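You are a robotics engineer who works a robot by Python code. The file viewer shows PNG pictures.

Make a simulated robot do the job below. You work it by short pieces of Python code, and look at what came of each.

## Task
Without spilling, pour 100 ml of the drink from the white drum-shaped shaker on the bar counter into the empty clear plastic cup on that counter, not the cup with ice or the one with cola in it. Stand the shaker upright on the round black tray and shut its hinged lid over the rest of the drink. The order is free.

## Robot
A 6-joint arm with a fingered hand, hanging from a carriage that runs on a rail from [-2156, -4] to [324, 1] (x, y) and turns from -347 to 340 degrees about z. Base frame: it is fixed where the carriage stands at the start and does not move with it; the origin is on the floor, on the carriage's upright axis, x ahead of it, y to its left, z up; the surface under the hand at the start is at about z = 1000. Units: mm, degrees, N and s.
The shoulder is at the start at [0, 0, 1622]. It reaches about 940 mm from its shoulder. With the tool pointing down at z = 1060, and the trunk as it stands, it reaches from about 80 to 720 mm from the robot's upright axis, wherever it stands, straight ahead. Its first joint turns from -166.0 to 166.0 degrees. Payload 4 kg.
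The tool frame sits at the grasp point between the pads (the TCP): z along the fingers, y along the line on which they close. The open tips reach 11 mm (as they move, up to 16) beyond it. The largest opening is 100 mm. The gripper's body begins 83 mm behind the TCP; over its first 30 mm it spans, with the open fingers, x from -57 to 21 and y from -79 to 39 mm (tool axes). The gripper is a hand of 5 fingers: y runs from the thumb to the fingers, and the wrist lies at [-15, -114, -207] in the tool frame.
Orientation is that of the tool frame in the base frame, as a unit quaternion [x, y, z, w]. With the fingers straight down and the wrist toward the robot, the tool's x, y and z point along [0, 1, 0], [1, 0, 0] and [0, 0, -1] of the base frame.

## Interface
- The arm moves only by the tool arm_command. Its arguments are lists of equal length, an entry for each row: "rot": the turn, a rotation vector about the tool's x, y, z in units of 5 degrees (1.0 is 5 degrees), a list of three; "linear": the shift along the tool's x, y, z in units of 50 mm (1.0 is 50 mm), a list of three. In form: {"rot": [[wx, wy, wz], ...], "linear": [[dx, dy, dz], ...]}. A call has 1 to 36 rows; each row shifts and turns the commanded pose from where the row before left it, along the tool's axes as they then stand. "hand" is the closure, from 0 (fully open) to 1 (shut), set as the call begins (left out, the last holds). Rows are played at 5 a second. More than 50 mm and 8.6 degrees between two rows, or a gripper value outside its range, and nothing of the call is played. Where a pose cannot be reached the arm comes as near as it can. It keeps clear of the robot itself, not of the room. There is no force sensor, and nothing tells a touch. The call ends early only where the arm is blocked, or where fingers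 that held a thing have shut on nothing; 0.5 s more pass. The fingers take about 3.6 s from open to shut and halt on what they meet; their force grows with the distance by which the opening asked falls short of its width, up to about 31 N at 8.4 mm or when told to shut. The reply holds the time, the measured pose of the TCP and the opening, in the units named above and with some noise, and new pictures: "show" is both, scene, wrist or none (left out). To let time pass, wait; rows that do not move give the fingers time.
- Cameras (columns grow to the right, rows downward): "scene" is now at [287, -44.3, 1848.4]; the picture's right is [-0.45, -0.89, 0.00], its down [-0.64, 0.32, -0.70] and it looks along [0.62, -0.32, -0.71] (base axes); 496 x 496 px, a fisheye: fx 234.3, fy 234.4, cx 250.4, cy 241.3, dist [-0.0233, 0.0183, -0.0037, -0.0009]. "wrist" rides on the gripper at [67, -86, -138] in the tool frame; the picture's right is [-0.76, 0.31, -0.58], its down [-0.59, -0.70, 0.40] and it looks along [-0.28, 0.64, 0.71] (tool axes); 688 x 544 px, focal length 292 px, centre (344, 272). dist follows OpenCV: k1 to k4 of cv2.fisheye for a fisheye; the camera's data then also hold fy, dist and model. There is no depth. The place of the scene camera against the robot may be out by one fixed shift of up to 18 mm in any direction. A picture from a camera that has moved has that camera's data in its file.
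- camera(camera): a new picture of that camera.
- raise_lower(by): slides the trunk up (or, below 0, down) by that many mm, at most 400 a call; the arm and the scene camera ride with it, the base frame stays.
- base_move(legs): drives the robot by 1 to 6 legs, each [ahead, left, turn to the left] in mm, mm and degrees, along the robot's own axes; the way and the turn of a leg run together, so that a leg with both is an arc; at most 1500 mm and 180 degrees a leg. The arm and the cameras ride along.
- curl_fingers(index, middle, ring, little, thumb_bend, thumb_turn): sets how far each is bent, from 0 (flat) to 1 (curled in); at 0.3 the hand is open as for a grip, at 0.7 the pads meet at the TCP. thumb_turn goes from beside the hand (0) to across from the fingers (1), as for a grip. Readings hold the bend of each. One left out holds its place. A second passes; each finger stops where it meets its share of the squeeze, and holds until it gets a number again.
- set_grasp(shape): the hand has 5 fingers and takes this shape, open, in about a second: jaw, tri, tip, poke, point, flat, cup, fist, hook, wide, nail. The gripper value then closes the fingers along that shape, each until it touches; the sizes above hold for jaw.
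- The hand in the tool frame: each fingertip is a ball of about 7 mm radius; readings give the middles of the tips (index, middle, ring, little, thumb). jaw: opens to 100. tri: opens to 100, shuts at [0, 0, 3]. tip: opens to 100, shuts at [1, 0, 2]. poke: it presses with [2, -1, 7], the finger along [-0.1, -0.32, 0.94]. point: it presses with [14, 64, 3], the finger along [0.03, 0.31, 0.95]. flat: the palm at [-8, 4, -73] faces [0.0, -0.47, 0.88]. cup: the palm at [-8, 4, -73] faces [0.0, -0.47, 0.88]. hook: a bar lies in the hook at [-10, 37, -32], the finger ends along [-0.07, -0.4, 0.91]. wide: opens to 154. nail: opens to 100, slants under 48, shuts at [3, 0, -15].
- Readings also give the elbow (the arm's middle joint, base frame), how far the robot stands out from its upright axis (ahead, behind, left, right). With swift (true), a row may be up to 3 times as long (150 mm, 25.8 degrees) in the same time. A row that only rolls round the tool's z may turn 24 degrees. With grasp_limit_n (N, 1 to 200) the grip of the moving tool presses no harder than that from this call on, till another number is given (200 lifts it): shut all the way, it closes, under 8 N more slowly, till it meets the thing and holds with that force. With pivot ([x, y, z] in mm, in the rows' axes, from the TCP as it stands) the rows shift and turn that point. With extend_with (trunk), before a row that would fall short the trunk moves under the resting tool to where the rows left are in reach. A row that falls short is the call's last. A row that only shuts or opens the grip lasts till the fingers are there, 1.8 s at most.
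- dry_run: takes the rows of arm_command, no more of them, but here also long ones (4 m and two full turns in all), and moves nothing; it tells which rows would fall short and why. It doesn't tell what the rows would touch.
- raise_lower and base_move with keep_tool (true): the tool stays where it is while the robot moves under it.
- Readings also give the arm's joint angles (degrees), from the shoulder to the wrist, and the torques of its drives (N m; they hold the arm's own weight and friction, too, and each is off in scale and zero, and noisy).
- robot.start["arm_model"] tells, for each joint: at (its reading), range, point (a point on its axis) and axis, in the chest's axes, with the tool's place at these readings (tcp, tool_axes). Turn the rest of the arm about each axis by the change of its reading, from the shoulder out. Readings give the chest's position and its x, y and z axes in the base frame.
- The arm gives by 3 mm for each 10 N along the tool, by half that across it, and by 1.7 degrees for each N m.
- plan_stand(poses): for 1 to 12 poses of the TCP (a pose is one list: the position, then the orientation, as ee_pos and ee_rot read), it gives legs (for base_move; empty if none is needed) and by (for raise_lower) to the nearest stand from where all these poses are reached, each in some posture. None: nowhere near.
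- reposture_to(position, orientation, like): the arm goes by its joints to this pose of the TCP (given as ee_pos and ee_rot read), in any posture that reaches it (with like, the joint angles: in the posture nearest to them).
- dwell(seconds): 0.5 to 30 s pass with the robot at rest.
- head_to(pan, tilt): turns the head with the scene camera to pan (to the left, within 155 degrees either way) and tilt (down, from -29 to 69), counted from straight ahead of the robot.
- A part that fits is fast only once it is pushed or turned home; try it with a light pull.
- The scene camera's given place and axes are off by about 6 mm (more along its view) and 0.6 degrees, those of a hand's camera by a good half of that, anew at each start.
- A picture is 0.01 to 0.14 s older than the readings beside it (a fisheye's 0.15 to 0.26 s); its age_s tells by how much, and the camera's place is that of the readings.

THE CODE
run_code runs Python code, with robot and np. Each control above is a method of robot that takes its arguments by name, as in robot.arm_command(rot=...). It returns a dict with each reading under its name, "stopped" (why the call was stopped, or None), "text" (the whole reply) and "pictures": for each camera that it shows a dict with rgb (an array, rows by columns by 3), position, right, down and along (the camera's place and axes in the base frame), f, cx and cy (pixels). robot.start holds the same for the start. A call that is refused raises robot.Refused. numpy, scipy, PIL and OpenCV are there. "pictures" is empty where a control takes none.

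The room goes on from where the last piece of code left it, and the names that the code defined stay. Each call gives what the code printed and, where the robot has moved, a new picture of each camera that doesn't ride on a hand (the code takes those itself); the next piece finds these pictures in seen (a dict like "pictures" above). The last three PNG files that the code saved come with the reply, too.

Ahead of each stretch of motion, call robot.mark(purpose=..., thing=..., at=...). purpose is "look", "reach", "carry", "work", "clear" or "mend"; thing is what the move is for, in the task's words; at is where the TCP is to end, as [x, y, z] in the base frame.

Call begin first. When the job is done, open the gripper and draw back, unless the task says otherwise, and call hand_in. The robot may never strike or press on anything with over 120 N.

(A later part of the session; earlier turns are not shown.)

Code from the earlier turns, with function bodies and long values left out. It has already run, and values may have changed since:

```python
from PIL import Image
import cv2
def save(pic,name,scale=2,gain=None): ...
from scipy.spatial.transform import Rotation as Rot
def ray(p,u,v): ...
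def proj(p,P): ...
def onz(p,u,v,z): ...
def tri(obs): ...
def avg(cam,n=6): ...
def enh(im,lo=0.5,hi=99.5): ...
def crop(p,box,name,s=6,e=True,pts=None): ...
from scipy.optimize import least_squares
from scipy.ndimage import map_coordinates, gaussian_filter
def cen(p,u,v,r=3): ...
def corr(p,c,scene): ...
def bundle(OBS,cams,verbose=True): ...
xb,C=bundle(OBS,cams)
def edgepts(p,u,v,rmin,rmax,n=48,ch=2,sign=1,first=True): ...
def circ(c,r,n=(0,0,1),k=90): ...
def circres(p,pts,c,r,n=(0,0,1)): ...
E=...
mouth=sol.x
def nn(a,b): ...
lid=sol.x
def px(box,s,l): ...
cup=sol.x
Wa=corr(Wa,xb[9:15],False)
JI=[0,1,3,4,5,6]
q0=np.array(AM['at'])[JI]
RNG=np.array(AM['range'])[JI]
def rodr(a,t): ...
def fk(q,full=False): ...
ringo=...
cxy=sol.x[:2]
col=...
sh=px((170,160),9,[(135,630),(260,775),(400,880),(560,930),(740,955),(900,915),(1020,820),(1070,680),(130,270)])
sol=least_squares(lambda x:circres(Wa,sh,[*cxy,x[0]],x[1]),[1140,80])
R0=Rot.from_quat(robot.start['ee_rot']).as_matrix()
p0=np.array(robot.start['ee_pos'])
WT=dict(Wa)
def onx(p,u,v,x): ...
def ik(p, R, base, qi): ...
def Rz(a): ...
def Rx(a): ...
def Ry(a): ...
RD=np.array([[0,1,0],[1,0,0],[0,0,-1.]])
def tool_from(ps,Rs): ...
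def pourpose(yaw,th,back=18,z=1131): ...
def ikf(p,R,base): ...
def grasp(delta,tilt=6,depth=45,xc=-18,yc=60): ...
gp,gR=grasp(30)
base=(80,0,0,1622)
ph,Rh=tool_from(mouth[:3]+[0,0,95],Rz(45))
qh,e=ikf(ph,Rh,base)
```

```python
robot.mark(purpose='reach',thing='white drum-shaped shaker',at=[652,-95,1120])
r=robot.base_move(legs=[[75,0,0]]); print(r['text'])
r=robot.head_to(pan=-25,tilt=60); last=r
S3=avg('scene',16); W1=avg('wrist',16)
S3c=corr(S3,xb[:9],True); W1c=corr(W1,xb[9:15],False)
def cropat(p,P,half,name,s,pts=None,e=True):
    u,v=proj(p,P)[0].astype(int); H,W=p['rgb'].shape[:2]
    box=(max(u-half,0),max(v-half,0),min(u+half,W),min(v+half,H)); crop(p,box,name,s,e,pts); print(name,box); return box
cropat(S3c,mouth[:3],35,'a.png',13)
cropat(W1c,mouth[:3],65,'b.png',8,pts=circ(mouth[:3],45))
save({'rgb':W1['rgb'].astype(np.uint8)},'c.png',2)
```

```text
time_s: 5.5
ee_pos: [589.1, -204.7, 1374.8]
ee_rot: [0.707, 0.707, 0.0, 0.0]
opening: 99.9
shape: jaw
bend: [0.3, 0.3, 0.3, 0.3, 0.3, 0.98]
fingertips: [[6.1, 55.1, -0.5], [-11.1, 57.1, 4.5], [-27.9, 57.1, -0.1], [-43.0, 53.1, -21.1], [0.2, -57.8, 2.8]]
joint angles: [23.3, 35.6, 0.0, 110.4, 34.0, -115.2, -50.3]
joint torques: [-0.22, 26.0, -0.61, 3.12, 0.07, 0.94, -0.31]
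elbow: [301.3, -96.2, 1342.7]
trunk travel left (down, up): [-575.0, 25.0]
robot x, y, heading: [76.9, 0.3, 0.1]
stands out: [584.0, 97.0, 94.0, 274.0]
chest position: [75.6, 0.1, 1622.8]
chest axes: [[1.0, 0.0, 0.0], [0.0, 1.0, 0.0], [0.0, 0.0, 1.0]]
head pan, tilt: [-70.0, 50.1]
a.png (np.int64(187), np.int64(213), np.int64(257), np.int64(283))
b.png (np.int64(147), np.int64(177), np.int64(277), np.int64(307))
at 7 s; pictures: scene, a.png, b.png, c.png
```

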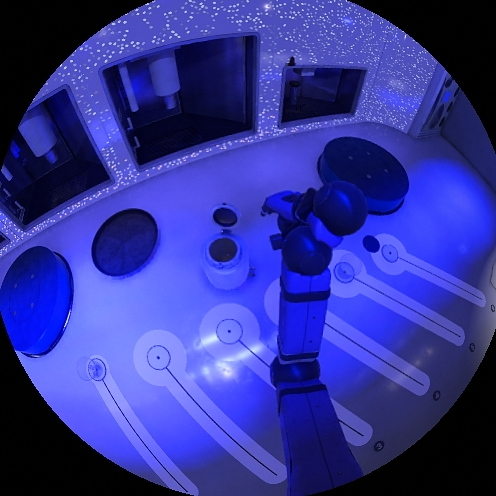

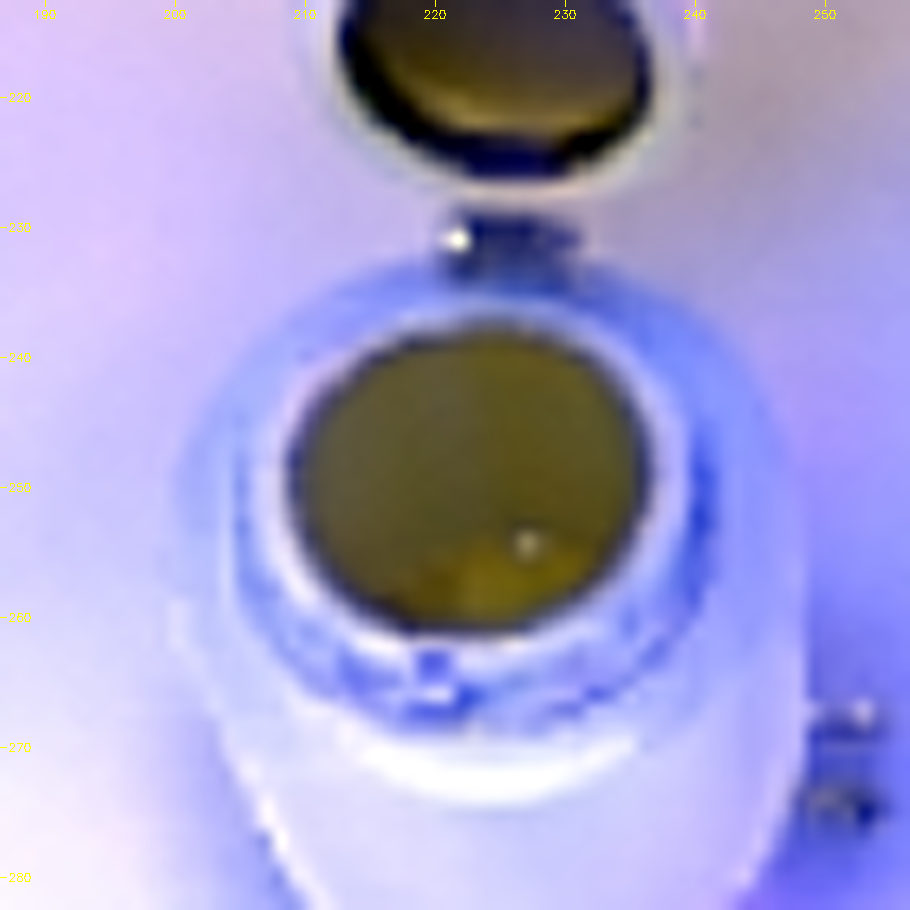

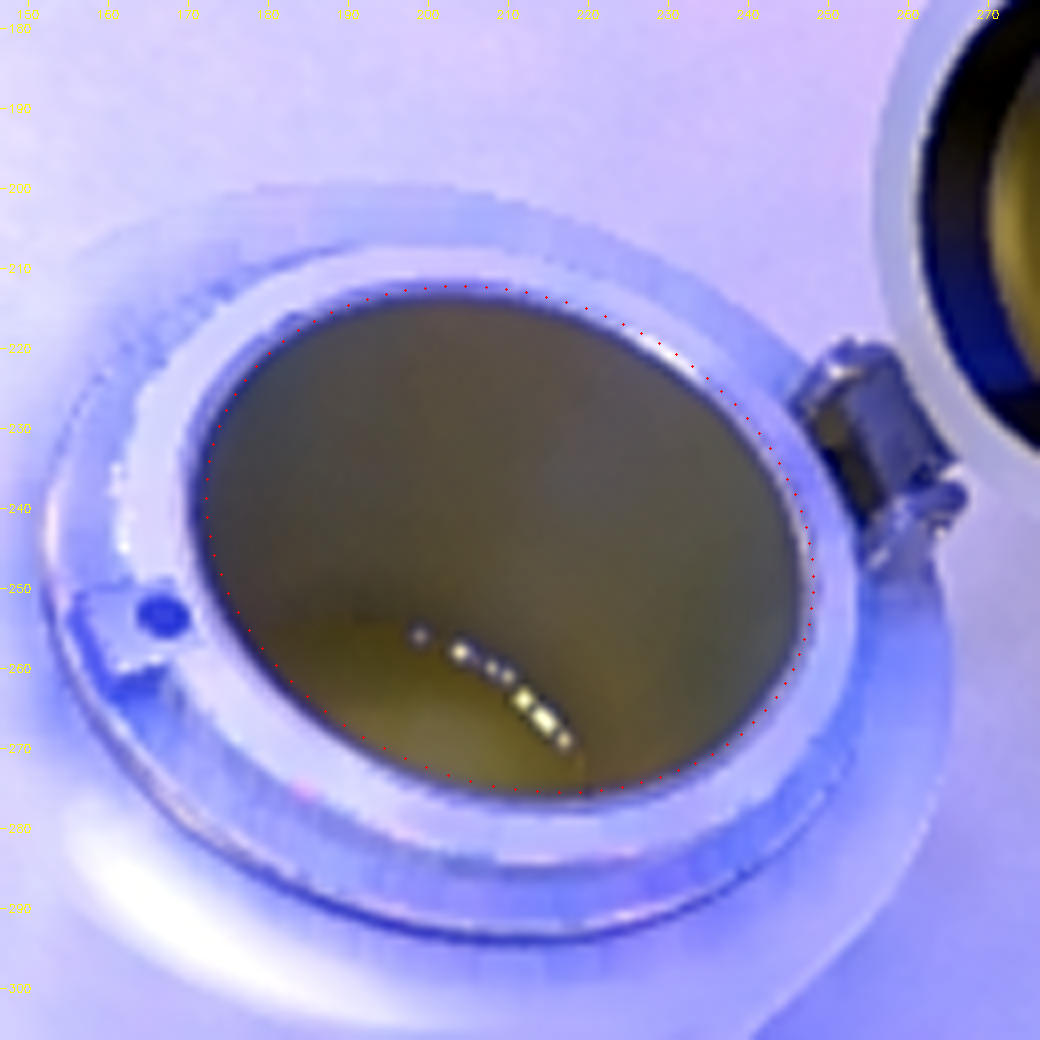

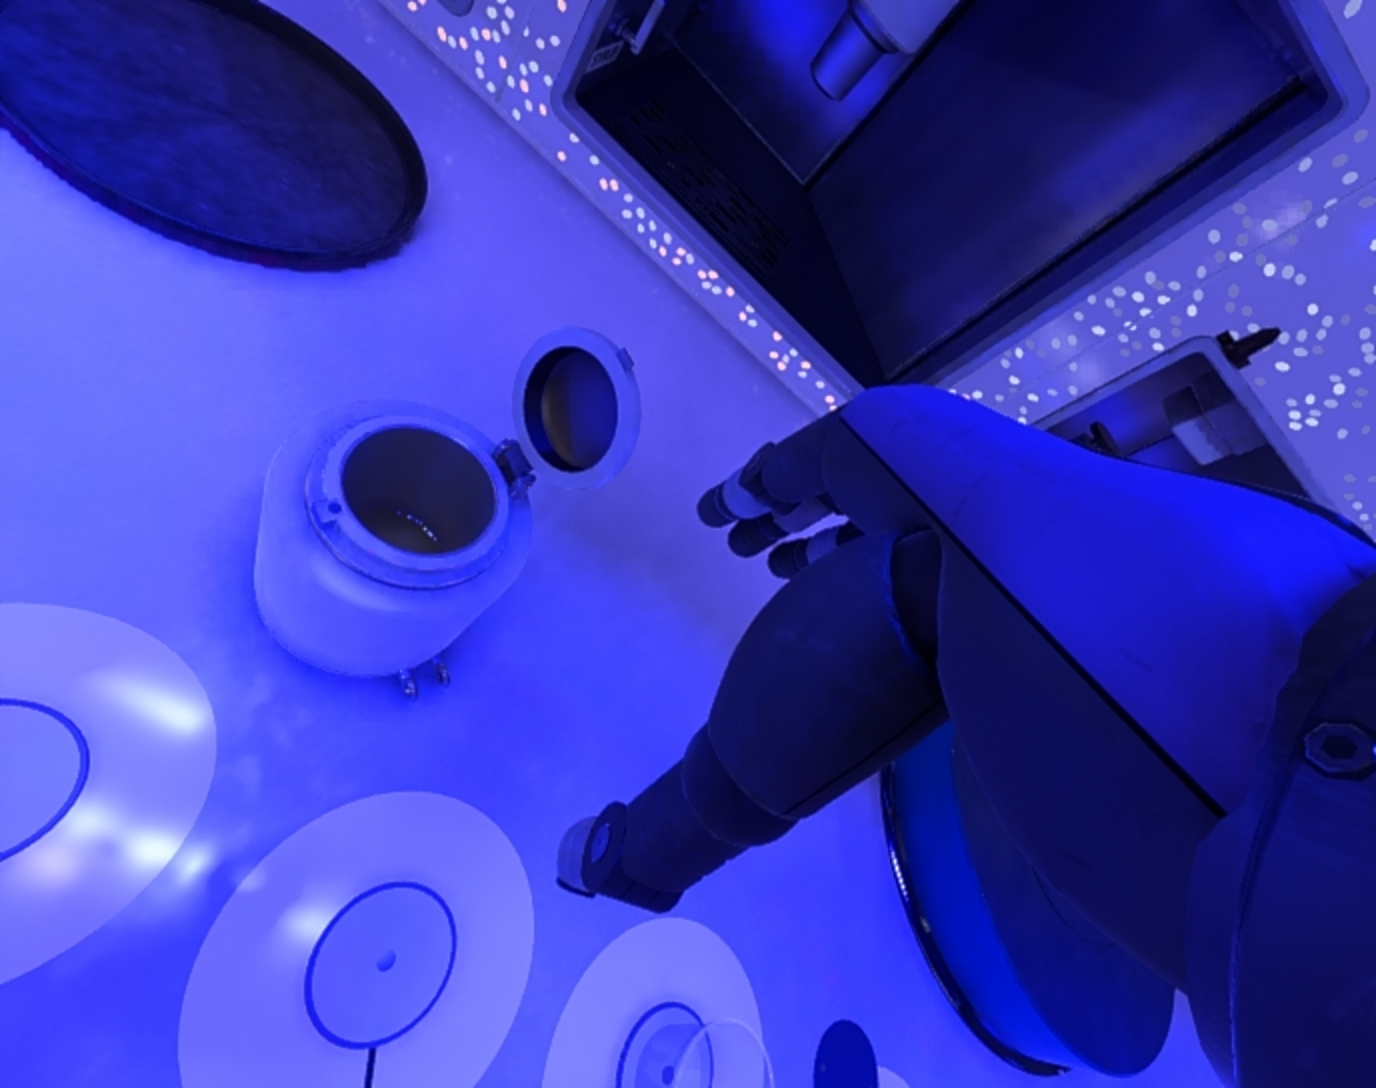

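```python
men=px((147,177),8,[(420,636),(461,651),(492,667),(508,676),(524,699),(543,718),(564,739),(360,622),(290,632)])
E['W1']=edgepts(W1,208.5,245,24,44)
m1=least_squares(lambda x:circres(W1c,E['W1'],[x[0],x[1],1165],x[2]),[715,-96,45]).x; print(m1)
sol=least_squares(lambda x:circres(W1c,men[:7],[m1[0],m1[1],x[0]],44),[1040]); print('level r44',sol.x,sol.fun)
sol=least_squares(lambda x:np.r_[circres(W1c,men,[m1[0],m1[1],x[0]],x[1]),3*circres(Wa,[(232,229.8)],[*cxy,x[0]],x[1])],[1040,44]); print('level',sol.x,sol.fun)
def getbase(r):
    c=r['chest position']; a=r['chest axes'][0]; return (c[0],c[1],np.degrees(np.arctan2(a[1],a[0])),c[2])
def getq(r): return np.array(r['joint angles'])[JI]
def pose(r): return np.array(r['ee_pos']),Rot.from_quat(r['ee_rot']).as_matrix()
base=getbase(last)
ph=np.array([628,-98,1262.]); Rh=Rz(3)@Ry(-6)@RD
qh,e=ikf(ph,Rh,base); print(qh,e)
lidpts=np.concatenate([circ(lid[:3],r_,nn(lid[4],lid[5]),40) for r_ in(20,38,52)])
for s in np.linspace(0,1,11):
    p,R=fk(q0+(qh-q0)*s); p=p+[base[0],0,base[3]]
    hp=p+np.array([[6,56,0],[-11,57,4],[-28,58,0],[-43,53,-21],[-50,45,-60],[15,45,-60]])@R.T
    print(round(s,1),p,'lid gap',np.linalg.norm(hp[:,None]-lidpts[None],axis=2).min().round())
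```

```text
[712.7 -96.   44.9]
level r44 [1043.5] [-0.1 -0.2 -0.3 -0.5  0.5  0.5  0. ]
level [1052.7   39.3] [ 0.1  0.  -0.1 -0.3  0.5  0.4 -0.3 -0.4  0.1  0. ]
[ 26.1  26.7 103.1 -84.  -70.7  62.5] 11.473765373910997
0.0 [ 589.4 -204.3 1375.4] lid gap 160.0
0.1 [ 594.5 -220.  1368.5] lid gap 154.0
0.2 [ 603.2 -230.9 1363.6] lid gap 150.0
0.3 [ 614.7 -235.9 1359.2] lid gap 144.0
0.4 [ 627.9 -234.  1354. ] lid gap 133.0
0.5 [ 640.9 -224.9 1346.7] lid gap 118.0
0.6 [ 651.7 -208.8 1336.1] lid gap 99.0
0.7 [ 658.3 -186.3 1321.7] lid gap 78.0
0.8 [ 658.3 -158.9 1303.3] lid gap 65.0
0.9 [ 650.  -128.7 1281.2] lid gap 64.0
1.0 [ 632.1  -97.8 1256.4] lid gap 85.0
at 7 s; pictures: none, as the robot has not moved
```

```python
ph=np.array([640,-96,1232.]); Rh=Rz(5)@Ry(-6)@RD
qh,e=ikf(ph,Rh,base); print(qh,e)
gaps=[]
for s in np.linspace(0,1,21):
    p,R=fk(q0+(qh-q0)*s); p=p+[base[0],0,base[3]]
    hp=p+np.array([[6,56,0],[-11,57,4],[-28,58,0],[-43,53,-21],[-50,45,-60],[15,45,-60]])@R.T
    gaps.append(np.linalg.norm(hp[:,None]-lidpts[None],axis=2).min())
print(min(gaps))
def q7(q): return [float(a) for a in (q[0],q[1],0,*q[2:])]
if e<0.5 and min(gaps)>35:
    r=robot.reposture_to(position=ph.tolist(),orientation=Rot.from_matrix(Rh).as_quat().tolist(),like=q7(qh)); last=r; print(r['text'])
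    W2=avg('wrist',12); W2c=corr(W2,xb[9:15],False)
    cropat(W2c,mouth[:3],130,'a.png',4,pts=circ(mouth[:3],45))
    save({'rgb':W2['rgb'].astype(np.uint8)},'c.png',2)
```

```text
[ 25.7  26.6  97.5 -77.7 -69.1  53.4] 2.363724462641253e-12
43.981757513479785
time_s: 10.5
ee_pos: [640.1, -95.3, 1232.2]
ee_rot: [0.675, 0.736, 0.04, 0.036]
opening: 99.9
shape: jaw
bend: [0.3, 0.3, 0.3, 0.3, 0.3, 0.98]
fingertips: [[6.1, 55.1, -0.5], [-11.1, 57.1, 4.5], [-27.9, 57.1, -0.1], [-43.0, 53.1, -21.1], [0.2, -57.8, 2.8]]
joint angles: [25.7, 26.4, 0.0, 97.9, -77.6, -69.0, 53.4]
joint torques: [0.01, 25.17, -0.81, 3.57, 0.8, 1.02, -0.27]
elbow: [252.2, -86.2, 1305.6]
trunk travel left (down, up): [-575.0, 25.0]
robot x, y, heading: [77.2, 0.3, 0.1]
stands out: [632.0, 95.0, 95.0, 246.0]
chest position: [76.0, 0.1, 1622.9]
chest axes: [[1.0, 0.0, 0.0], [0.0, 1.0, 0.0], [0.0, 0.0, 1.0]]
head pan, tilt: [-24.9, 59.9]
a.png (np.int64(192), np.int64(162), np.int64(452), np.int64(422))
at 10 s; pictures: scene, a.png, c.png
```

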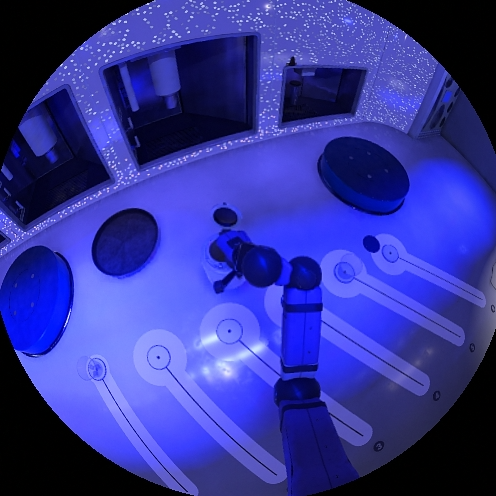

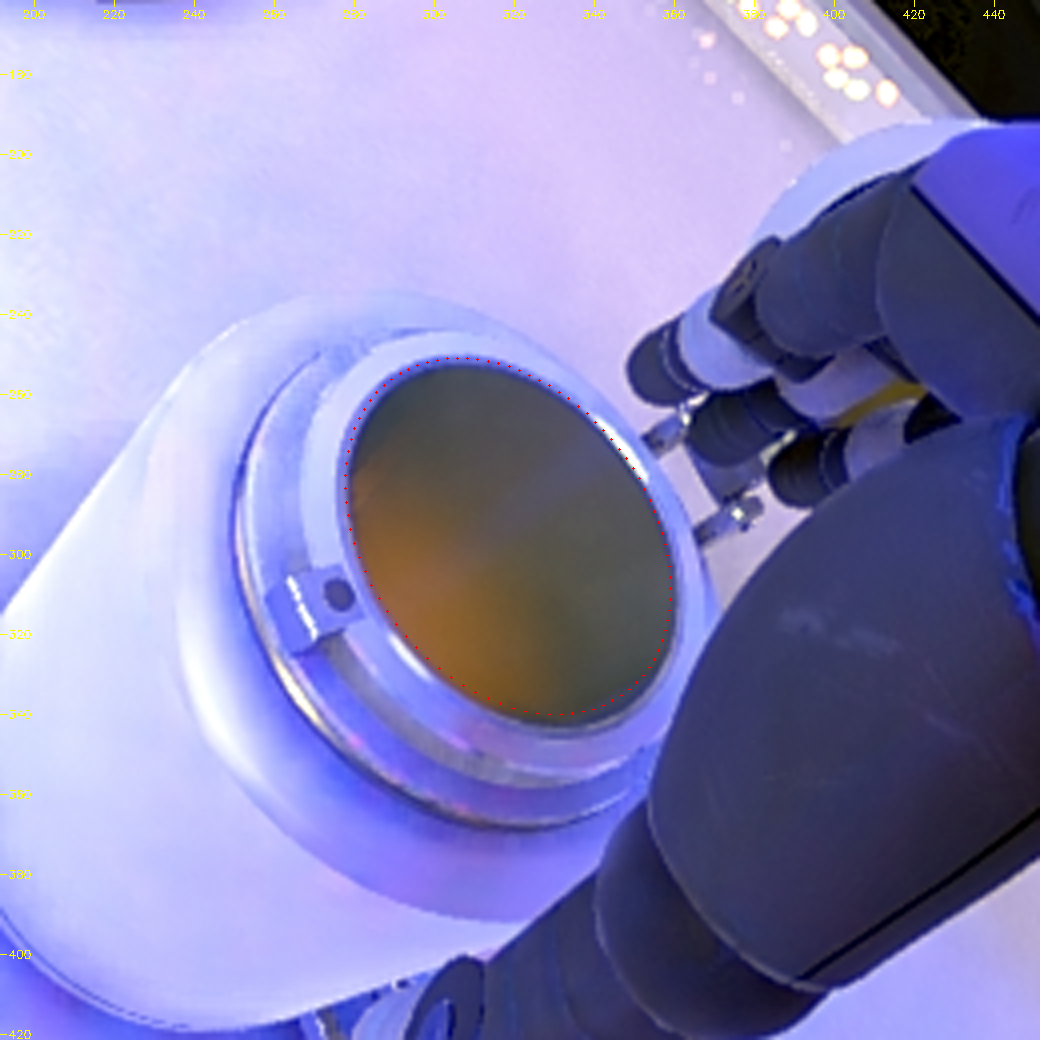

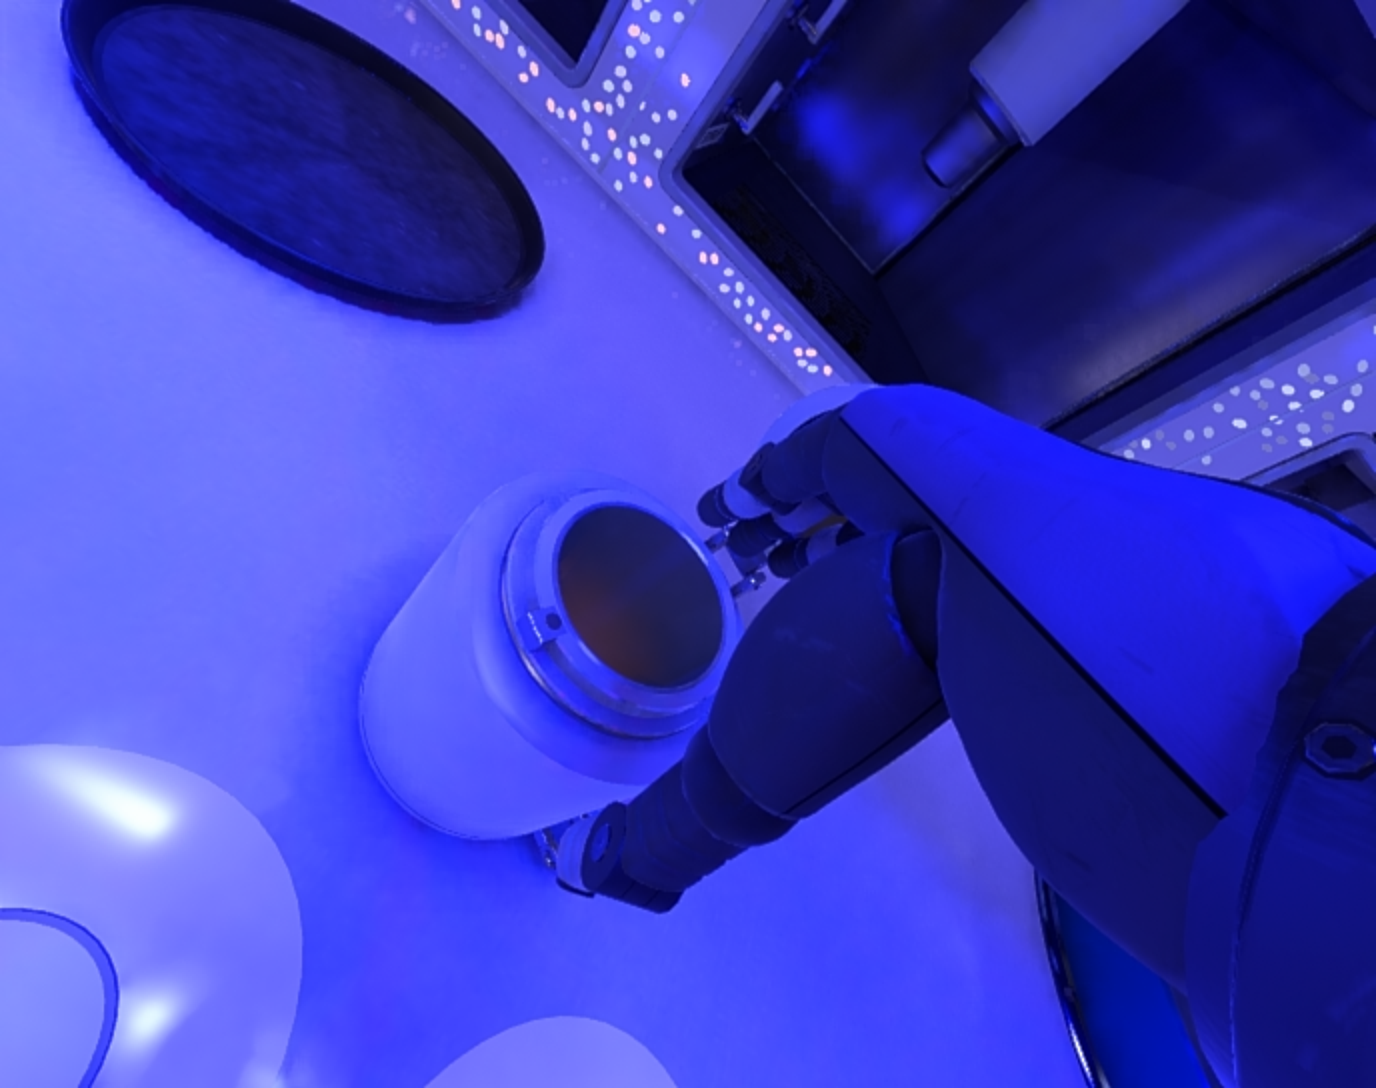

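```python
E['W2']=edgepts(W2,320,297.5,30,56)
E['W0']=edgepts(Wa,242,209,18,38)
CW={'W0':Wa,'W1':W1c,'W2':W2c}
sol=least_squares(lambda x:np.concatenate([circres(CW[k],E[k],x[:3],x[3]) for k in CW]),mouth,loss='soft_l1',f_scale=.3)
print('mouth',sol.x,np.abs(sol.fun).mean()); mouth2=sol.x
m2=least_squares(lambda x:circres(W2c,E['W2'],[x[0],x[1],mouth2[2]],x[2]),[715,-96,45]).x; print(m2)
b=(192,162)
for n,l,x0 in [('ring',[(300,480),(312,410),(360,352),(440,332),(540,360),(400,680),(480,755),(560,778),(620,762)],[1164,55]),
 ('collar',[(237,530),(250,440),(300,368),(255,630),(320,730),(420,803),(520,828),(600,812)],[1150,63]),
 ('shoulder',[(180,380),(235,322),(350,292),(450,305),(260,815),(350,880),(440,912),(510,920)],[1138,80]),
 ('bottom',[(0,920),(60,985),(140,1022),(220,1031),(290,1018)],[1000,80])]:
    s=least_squares(lambda x:circres(W2c,px(b,4,l),[*m2[:2],x[0]],x[1]),x0); print(n,s.x,np.abs(s.fun).mean().round(2))
print('hole',tri([(Wa,207.6,213.9),(W1c,166.9,253.4),(W2c,276.2,310.3)]))
print('d4',tri([(Wa,*cen(Wa,225.5,421.5,7)),(W1c,193,480)]))
print('lid',lid)
```

```text
mouth [ 709.5  -96.9 1170.4   44.4] 0.5804085133435141
[709.6 -97.6  45.1]
ring [1170.1   54.4] 1.26
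collar [1155.    61.9] 0.61
shoulder [1149.8   79.1] 0.95
bottom [1006.1   80.1] 0.18
hole (array([ 665. ,  -69.5, 1172.4]), [np.float64(0.8918310027294509), np.float64(0.29303413906169634), np.float64(1.1013596829477557)])
d4 (array([ 495.3, -262.3, 1008. ]), [np.float64(0.3899389639190026), np.float64(0.3944457791979009)])
lid [ 777.4 -136.  1238.4   38.9  148.3   14.1]
at 10 s; pictures: none, as the robot has not moved
```

```python
CMD=[ph.copy(),Rh.copy()]
def rows_for(poses,start=None):
    p,R=start if start is not None else CMD; rot=[];lin=[]
    for p2,R2 in poses:
        lin.append((R.T@(p2-p)/50).tolist()); rot.append((np.degrees(Rot.from_matrix(R.T@R2).as_rotvec())/5).tolist()); p,R=p2,R2
    return rot,lin
def brief(r):
    p,R=pose(r)
    print('t',r['time_s'],'stop',r['stopped'],'pos',p,'err',p-CMD[0],np.degrees(Rot.from_matrix(R@CMD[1].T).as_rotvec()).round(2).tolist(),'open',r['opening'],'\n q',r['joint angles'],'tau',r['joint torques'],'chest',r['chest position'])
def play(poses,quiet=False,**kw):
    global last
    rot,lin=rows_for(poses); r=robot.arm_command(rot=rot,linear=lin,**kw); last=r
    CMD[0],CMD[1]=poses[-1][0].copy(),poses[-1][1].copy()
    if not quiet or r['stopped']: brief(r)
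    if r['stopped']: print(r['text'])
    return r
def ease(n):
    t=np.arange(1,n+1)/n; return t*t*(3-2*t)
def line(p2,R2,n,start=None,e=True):
    p,R=start if start is not None else CMD; w=Rot.from_matrix(R.T@R2).as_rotvec()
    return [(p+(np.array(p2)-p)*s,R@Rot.from_rotvec(w*s).as_matrix()) for s in (ease(n) if e else np.arange(1,n+1)/n)]
M0=np.array([711.5,-97,1168.])
gp,gR=grasp(30)
r=play(line(*tool_from(M0+[0,0,60],Rz(45)),5))
W3=avg('wrist',10); W3c=corr(W3,xb[9:15],False)
cropat(W3c,M0,120,'a.png',4,pts=circ(M0,45))
p,R=pose(r); print((p+np.array(r['fingertips'])@R.T)-M0)
```

```text
t 11.9 stop None pos [ 650.2  -95.  1183.5] err [1.3 0.1 0.5] [0.1, 0.04, -0.02] open 99.9 
 q [26.9, 25.3, 0.0, 87.6, -68.3, -60.6, 32.3] tau [-0.19, 24.6, -0.73, 4.65, 0.76, 1.09, -0.28] chest [76.0, 0.1, 1622.9]
a.png (np.int64(242), np.int64(165), np.int64(482), np.int64(405))
[[ -10.    22.    21.8]
 [  -3.1    6.1   17. ]
 [   0.8  -10.3   21.5]
 [  -1.3  -26.5   41.9]
 [-116.6  -12.6    6.7]]
at 12 s; pictures: scene, a.png
```

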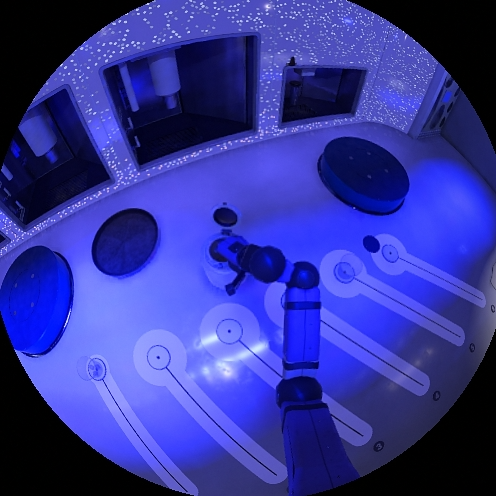

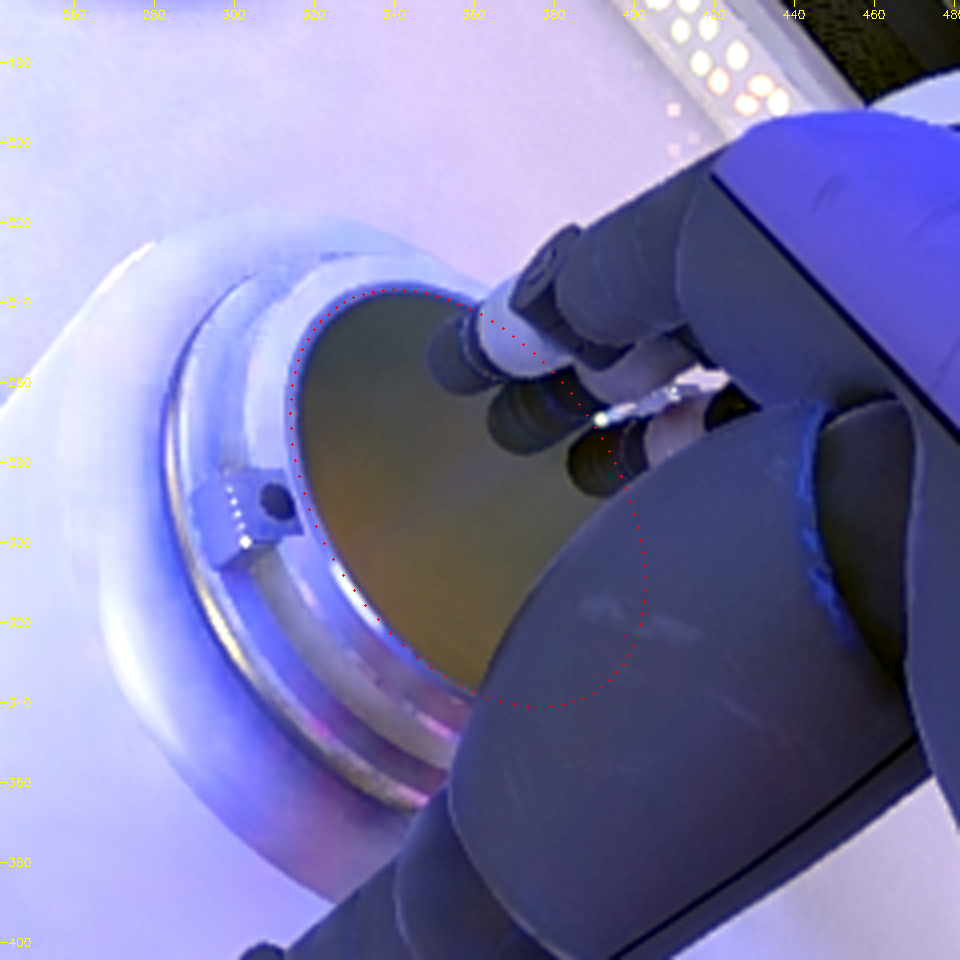

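```python
r=play(line(*tool_from(M0,Rz(45)),7))
W4=avg('wrist',10); W4c=corr(W4,xb[9:15],False); r4=r
crop(W4c,(250,130,540,470),'a.png',3,pts=circ(M0,45))
S4=corr(avg('scene',8),xb[:9],True); cropat(S4,M0,50,'b.png',9,pts=circ(M0,45))
```

```text
t 13.8 stop None pos [ 648.9  -95.  1122.4] err [ 0.   0.1 -0.6] [0.11, 0.05, -0.18] open 99.9 
 q [25.5, 20.7, 0.0, 81.8, -51.9, -55.7, 14.7] tau [0.16, 22.99, -0.99, 4.57, 0.48, 1.42, -0.3] chest [76.0, 0.1, 1622.9]
b.png (np.int64(173), np.int64(199), np.int64(273), np.int64(299))
at 14 s; pictures: scene, a.png, b.png
```

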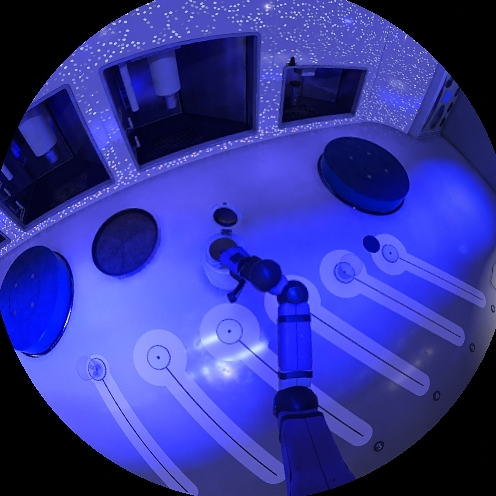

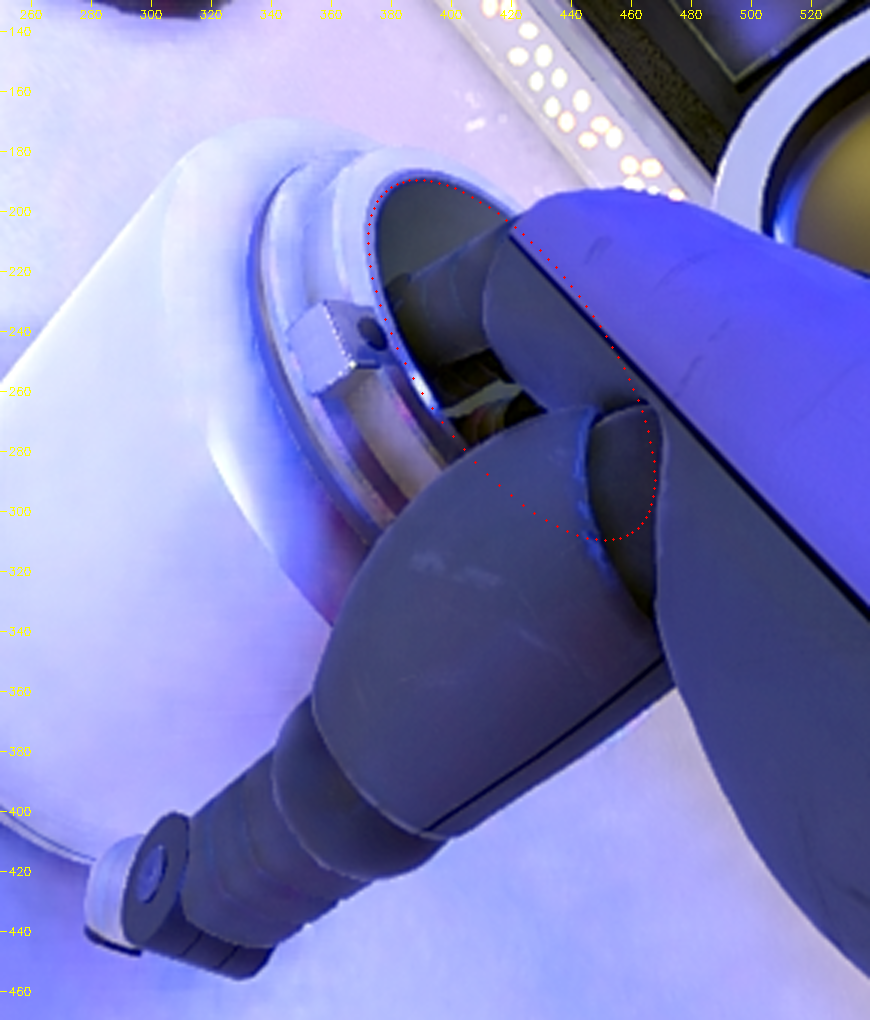

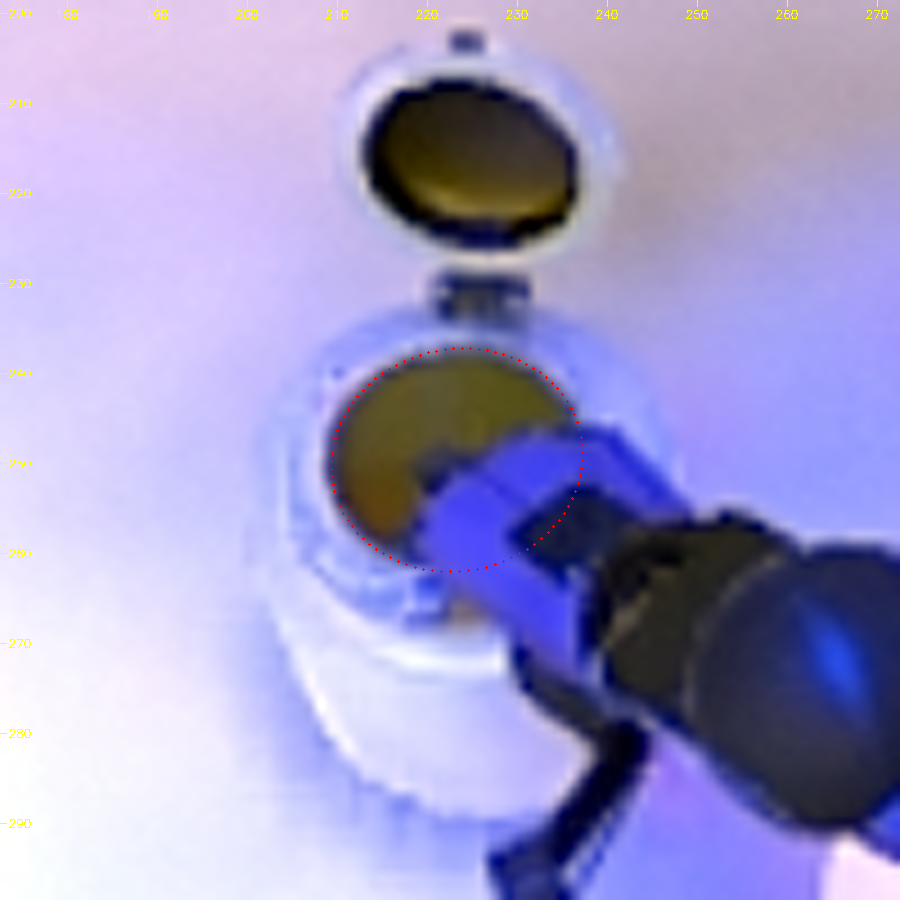

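```python
r=play([tuple(CMD)],hand=1.0); print(r['bend'],r['fingertips'])
W5=avg('wrist',10); W5c=corr(W5,xb[9:15],False); r5=r
crop(W5c,(200,100,620,480),'a.png',3,pts=circ(M0,45))
p,R=pose(r); T=(p+np.array(r['fingertips'])@R.T)-M0; print(T,np.hypot(T[:,0],T[:,1]))
```

```text
t 17.5 stop None pos [ 649.5  -94.5 1123. ] err [0.6 0.6 0. ] [0.24, 0.96, -0.25] open 29.6 
 q [25.4, 21.4, 0.0, 81.2, -52.7, -56.5, 15.9] tau [0.59, 22.86, -0.81, 4.31, 0.31, 1.19, -0.56] chest [77.5, 0.7, 1622.5]
[0.52, 0.61, 0.58, 0.35, 0.55, 1.0] [[3.9, 29.4, 4.4], [-15.9, 15.7, 4.4], [-26.7, 23.1, -0.5], [-43.2, 50.8, -19.4], [1.0, -26.6, 3.2]]
[[-34.3  13.8 -46.7]
 [-42.5  -8.8 -48.1]
 [-33.  -17.5 -42.7]
 [ -3.7 -27.  -21.5]
 [-87.6  -3.2 -50.6]] [37.  43.4 37.3 27.3 87.7]
at 17 s; pictures: scene, a.png
```

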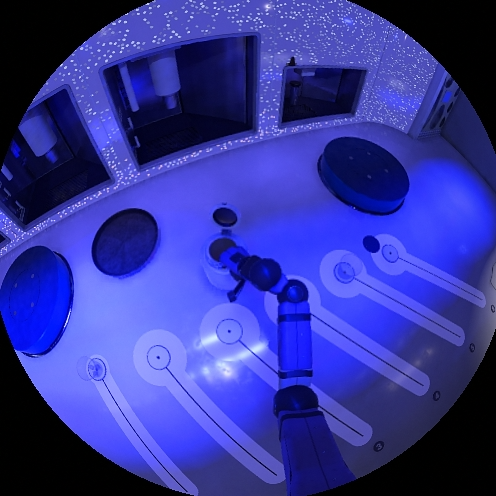

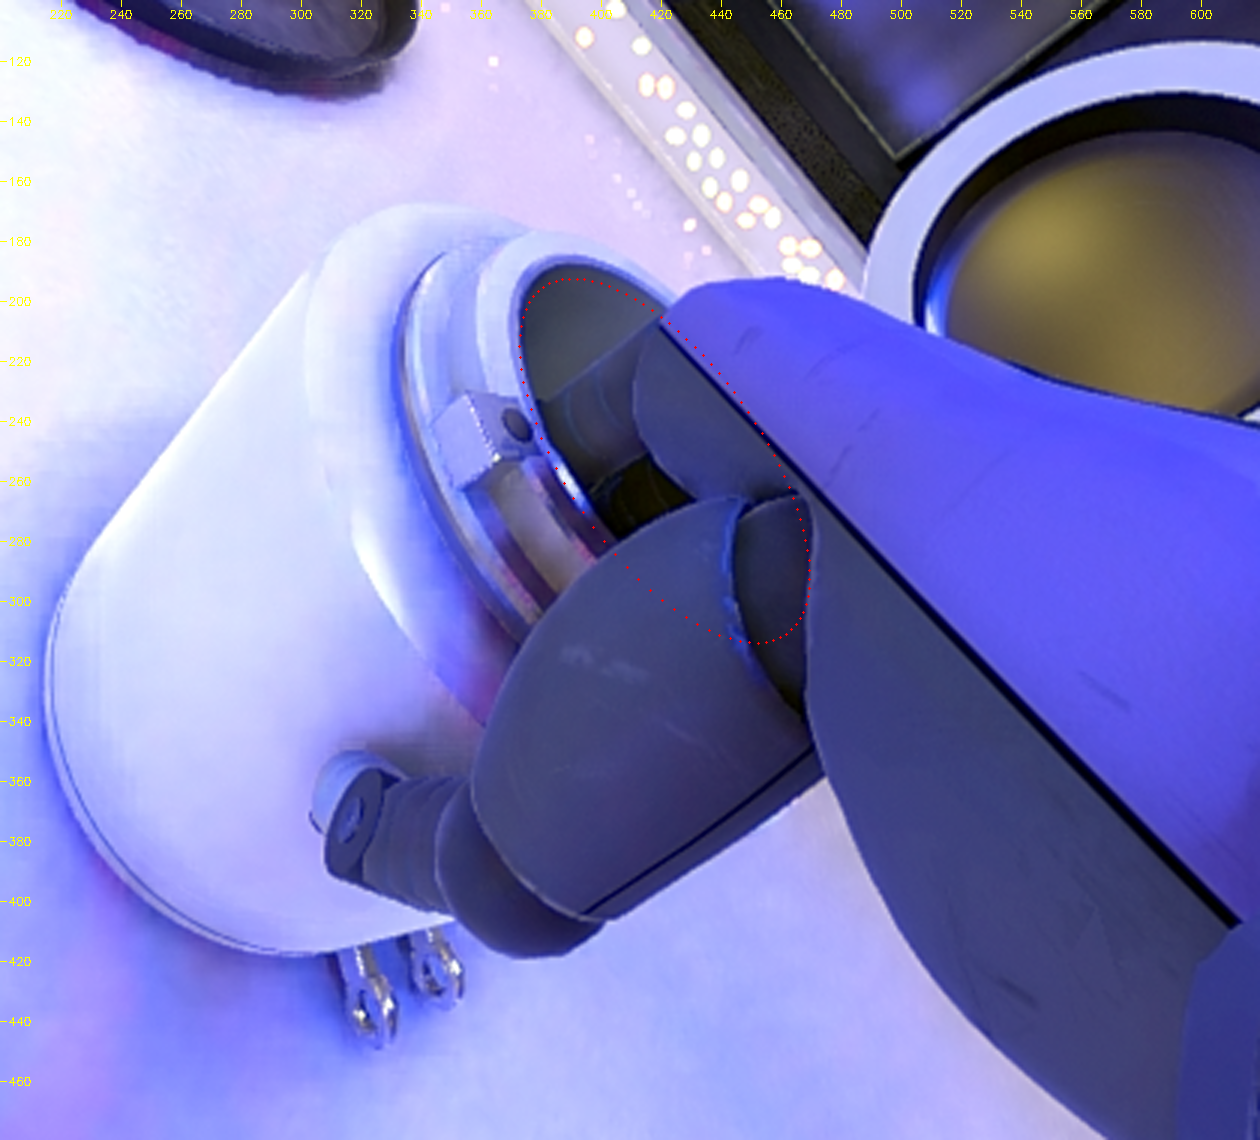

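```python
robot.mark(purpose='carry',thing='shaker to the empty clear plastic cup',at=[470,-590,1215])
r=play(line(CMD[0]+[0,0,25],CMD[1],6)); print(r['bend'],r['fingertips'])
W6=avg('wrist',10); W6c=corr(W6,xb[9:15],False); r6=r
crop(W6c,(200,100,620,480),'a.png',3,pts=circ(M0+[0,0,25],45))
```

```text
t 19.2 stop None pos [ 648.1  -95.  1146.7] err [-0.8  0.1 -1.3] [0.05, 0.53, -0.11] open 24.3 
 q [26.0, 22.4, 0.0, 84.7, -58.5, -58.6, 21.9] tau [0.0, 31.67, -0.96, 8.06, 1.02, 3.13, -0.31] chest [75.4, 1.0, 1623.3]
[0.52, 0.61, 0.61, 0.35, 0.55, 1.0] [[4.9, 29.4, 5.1], [-13.4, 15.9, 5.7], [-27.5, 19.6, 0.4], [-43.2, 50.8, -19.4], [2.1, -27.5, 2.8]]
at 19 s; pictures: scene, a.png
```

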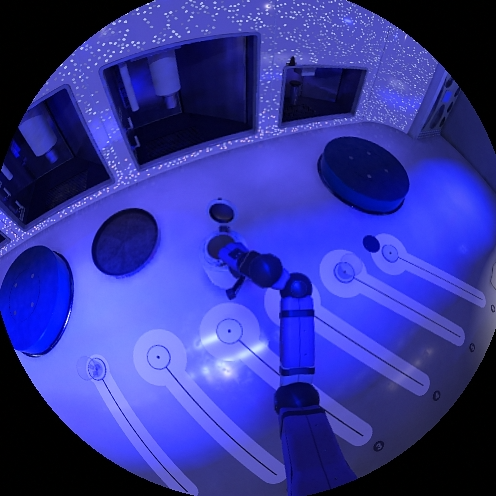

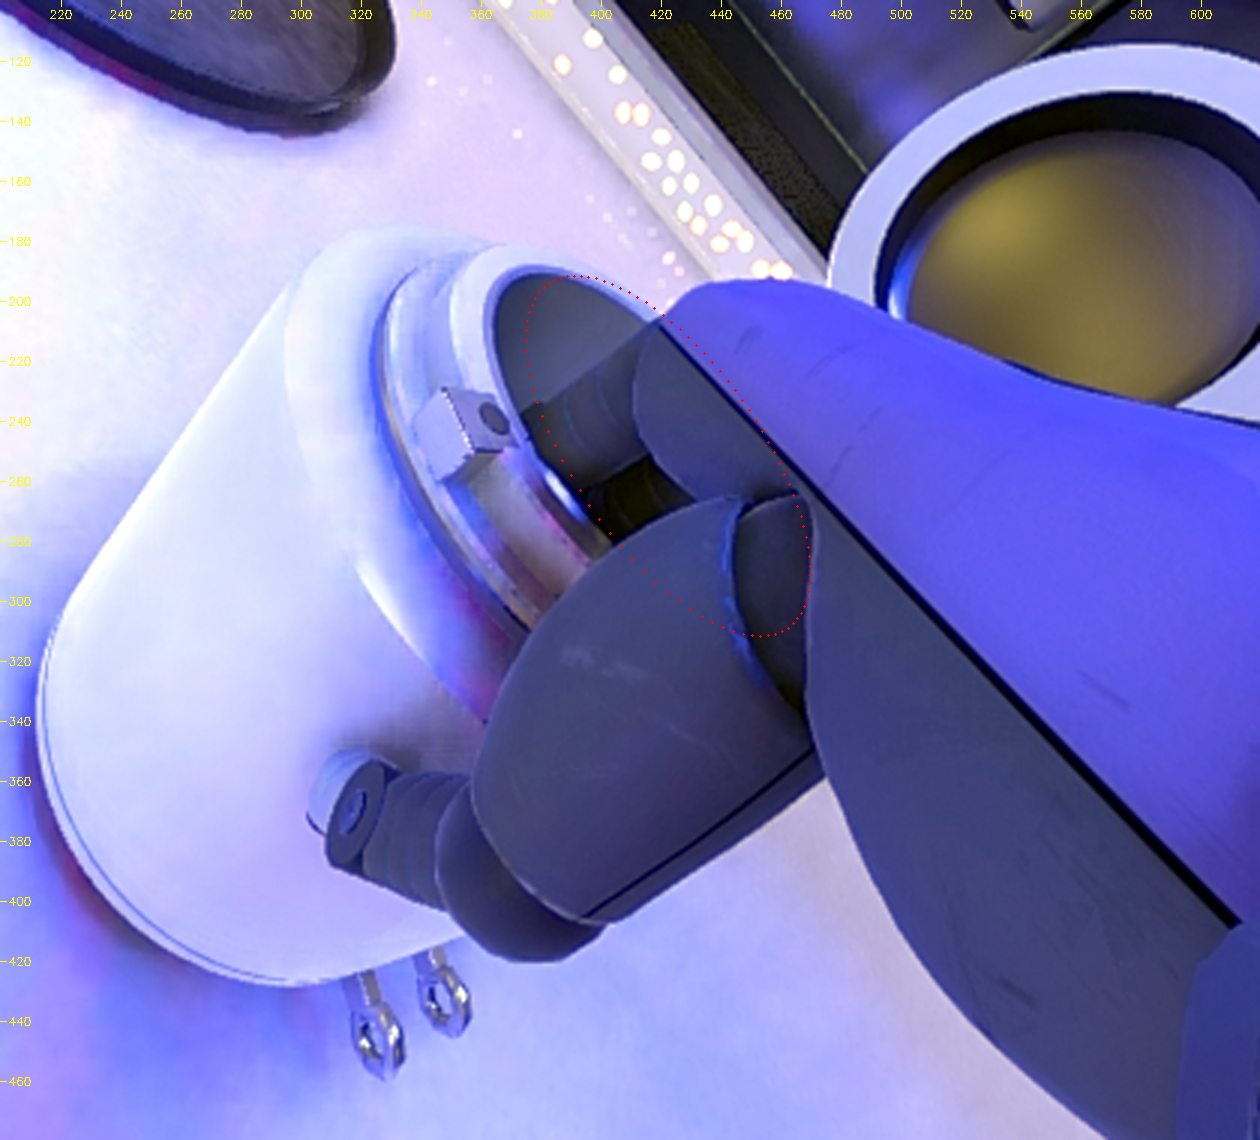

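```python
def snap(p,P,rng=6,sign=0,ch=2,thr=0.3):
    # edge search along normals of a projected 3D curve; returns points and strengths
    uv=proj(p,P); t=np.gradient(uv,axis=0); t/=np.linalg.norm(t,axis=1)[:,None]; n=np.c_[t[:,1],-t[:,0]]
    g=p['rgb'][...,ch] if ch is not None else p['rgb'].sum(2); out=[];st=[]
    rs=np.arange(-rng,rng+.01,0.1)
    for a,b in zip(uv,n):
        val=map_coordinates(g,[a[1]+rs*b[1],a[0]+rs*b[0]],order=1); d=gaussian_filter(np.gradient(val),6)
        d=np.abs(d) if sign==0 else sign*d; i=np.argmax(d); out.append(a+rs[i]*b); st.append(d[i])
    return np.array(out),np.array(st)
def arc(c,r,a0,a1,n=20,ex=(1,0,0),ey=(0,1,0)):
    t=np.radians(np.linspace(a0,a1,n)); return np.array(c)+r*(np.outer(np.cos(t),ex)+np.outer(np.sin(t),ey))
def show2(p,box,name,s,uvs,pts=None):
    crop(p,box,name,s,True,pts); im=np.array(Image.open(name))
    for u,v in uvs: cv2.circle(im,(int((u-box[0]+.5)*s),int((v-box[1]+.5)*s)),2,(0,255,0),-1)
    Image.fromarray(im).save(name)
ln=np.array(nn(lid[4],lid[5])); lx=np.cross([0,0,1],ln); lx/=np.linalg.norm(lx); ly=np.cross(ln,lx)
Lc=lid[:3]+(M0-mouth[:3])+[0,0,2]
e_m,_=snap(W4c,arc(M0+[0,0,2],45,45,165,24),4)
e_l,_=snap(W4c,arc(Lc,38.8,60,225,30,lx,ly),12)
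b4=px((200,100),3,[(45,680),(60,780),(110,860),(190,925),(290,955)])
show2(W4c,(200,90,688,480),'a.png',3,np.r_[e_m,e_l],np.r_[arc(M0+[0,0,-163],80,90,240,30),arc(Lc,38.8,60,225,30,lx,ly)])
r=robot.dwell(seconds=1.5); last=r; brief(r); print(r['fingertips'])
W7=avg('wrist',10); W7c=corr(W7,xb[9:15],False); r7=r
def track(A,B,uv,h=9):
    a=A['rgb'].sum(2).astype(np.float32); b=B['rgb'].sum(2).astype(np.float32); u,v=int(round(uv[0])),int(round(uv[1])); S=22
    m=cv2.matchTemplate(b[v-h-S:v+h+S+1,u-h-S:u+h+S+1],a[v-h:v+h+1,u-h:u+h+1],cv2.TM_CCOEFF_NORMED); j,i=np.unravel_index(m.argmax(),m.shape)
    i=min(max(i,1),2*S-1); j=min(max(j,1),2*S-1)
    du=(m[j,i-1]-m[j,i+1])/(2*(m[j,i-1]-2*m[j,i]+m[j,i+1])); dv=(m[j-1,i]-m[j+1,i])/(2*(m[j-1,i]-2*m[j,i]+m[j+1,i]))
    return round(float(i-S+du),2),round(float(j-S+dv),2),round(float(m.max()),2)
print([track(W6,W7,uv) for uv in((358,242),(326,447),(348,433),(375,194))])
```

```text
t 20.7 stop None pos [ 648.6  -95.2 1146.6] err [-0.3 -0.1 -1.4] [-0.04, 0.03, -0.28] open 24.7 
 q [26.0, 22.1, 0.0, 84.9, -57.8, -58.3, 21.2] tau [-0.08, 31.58, -0.68, 8.33, 0.93, 3.03, -0.31] chest [75.5, 1.0, 1623.3]
[[6.5, 27.7, 3.9], [-10.1, 15.8, 6.0], [-28.2, 19.6, -0.2], [-43.0, 51.3, -19.2], [2.1, -27.5, 2.8]]
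[(-0.06, -0.1, 0.98), (-2.14, -3.66, 0.81), (-2.86, -4.39, 0.88), (-1.14, -2.18, 1.0)]
at 21 s; pictures: scene, a.png
```

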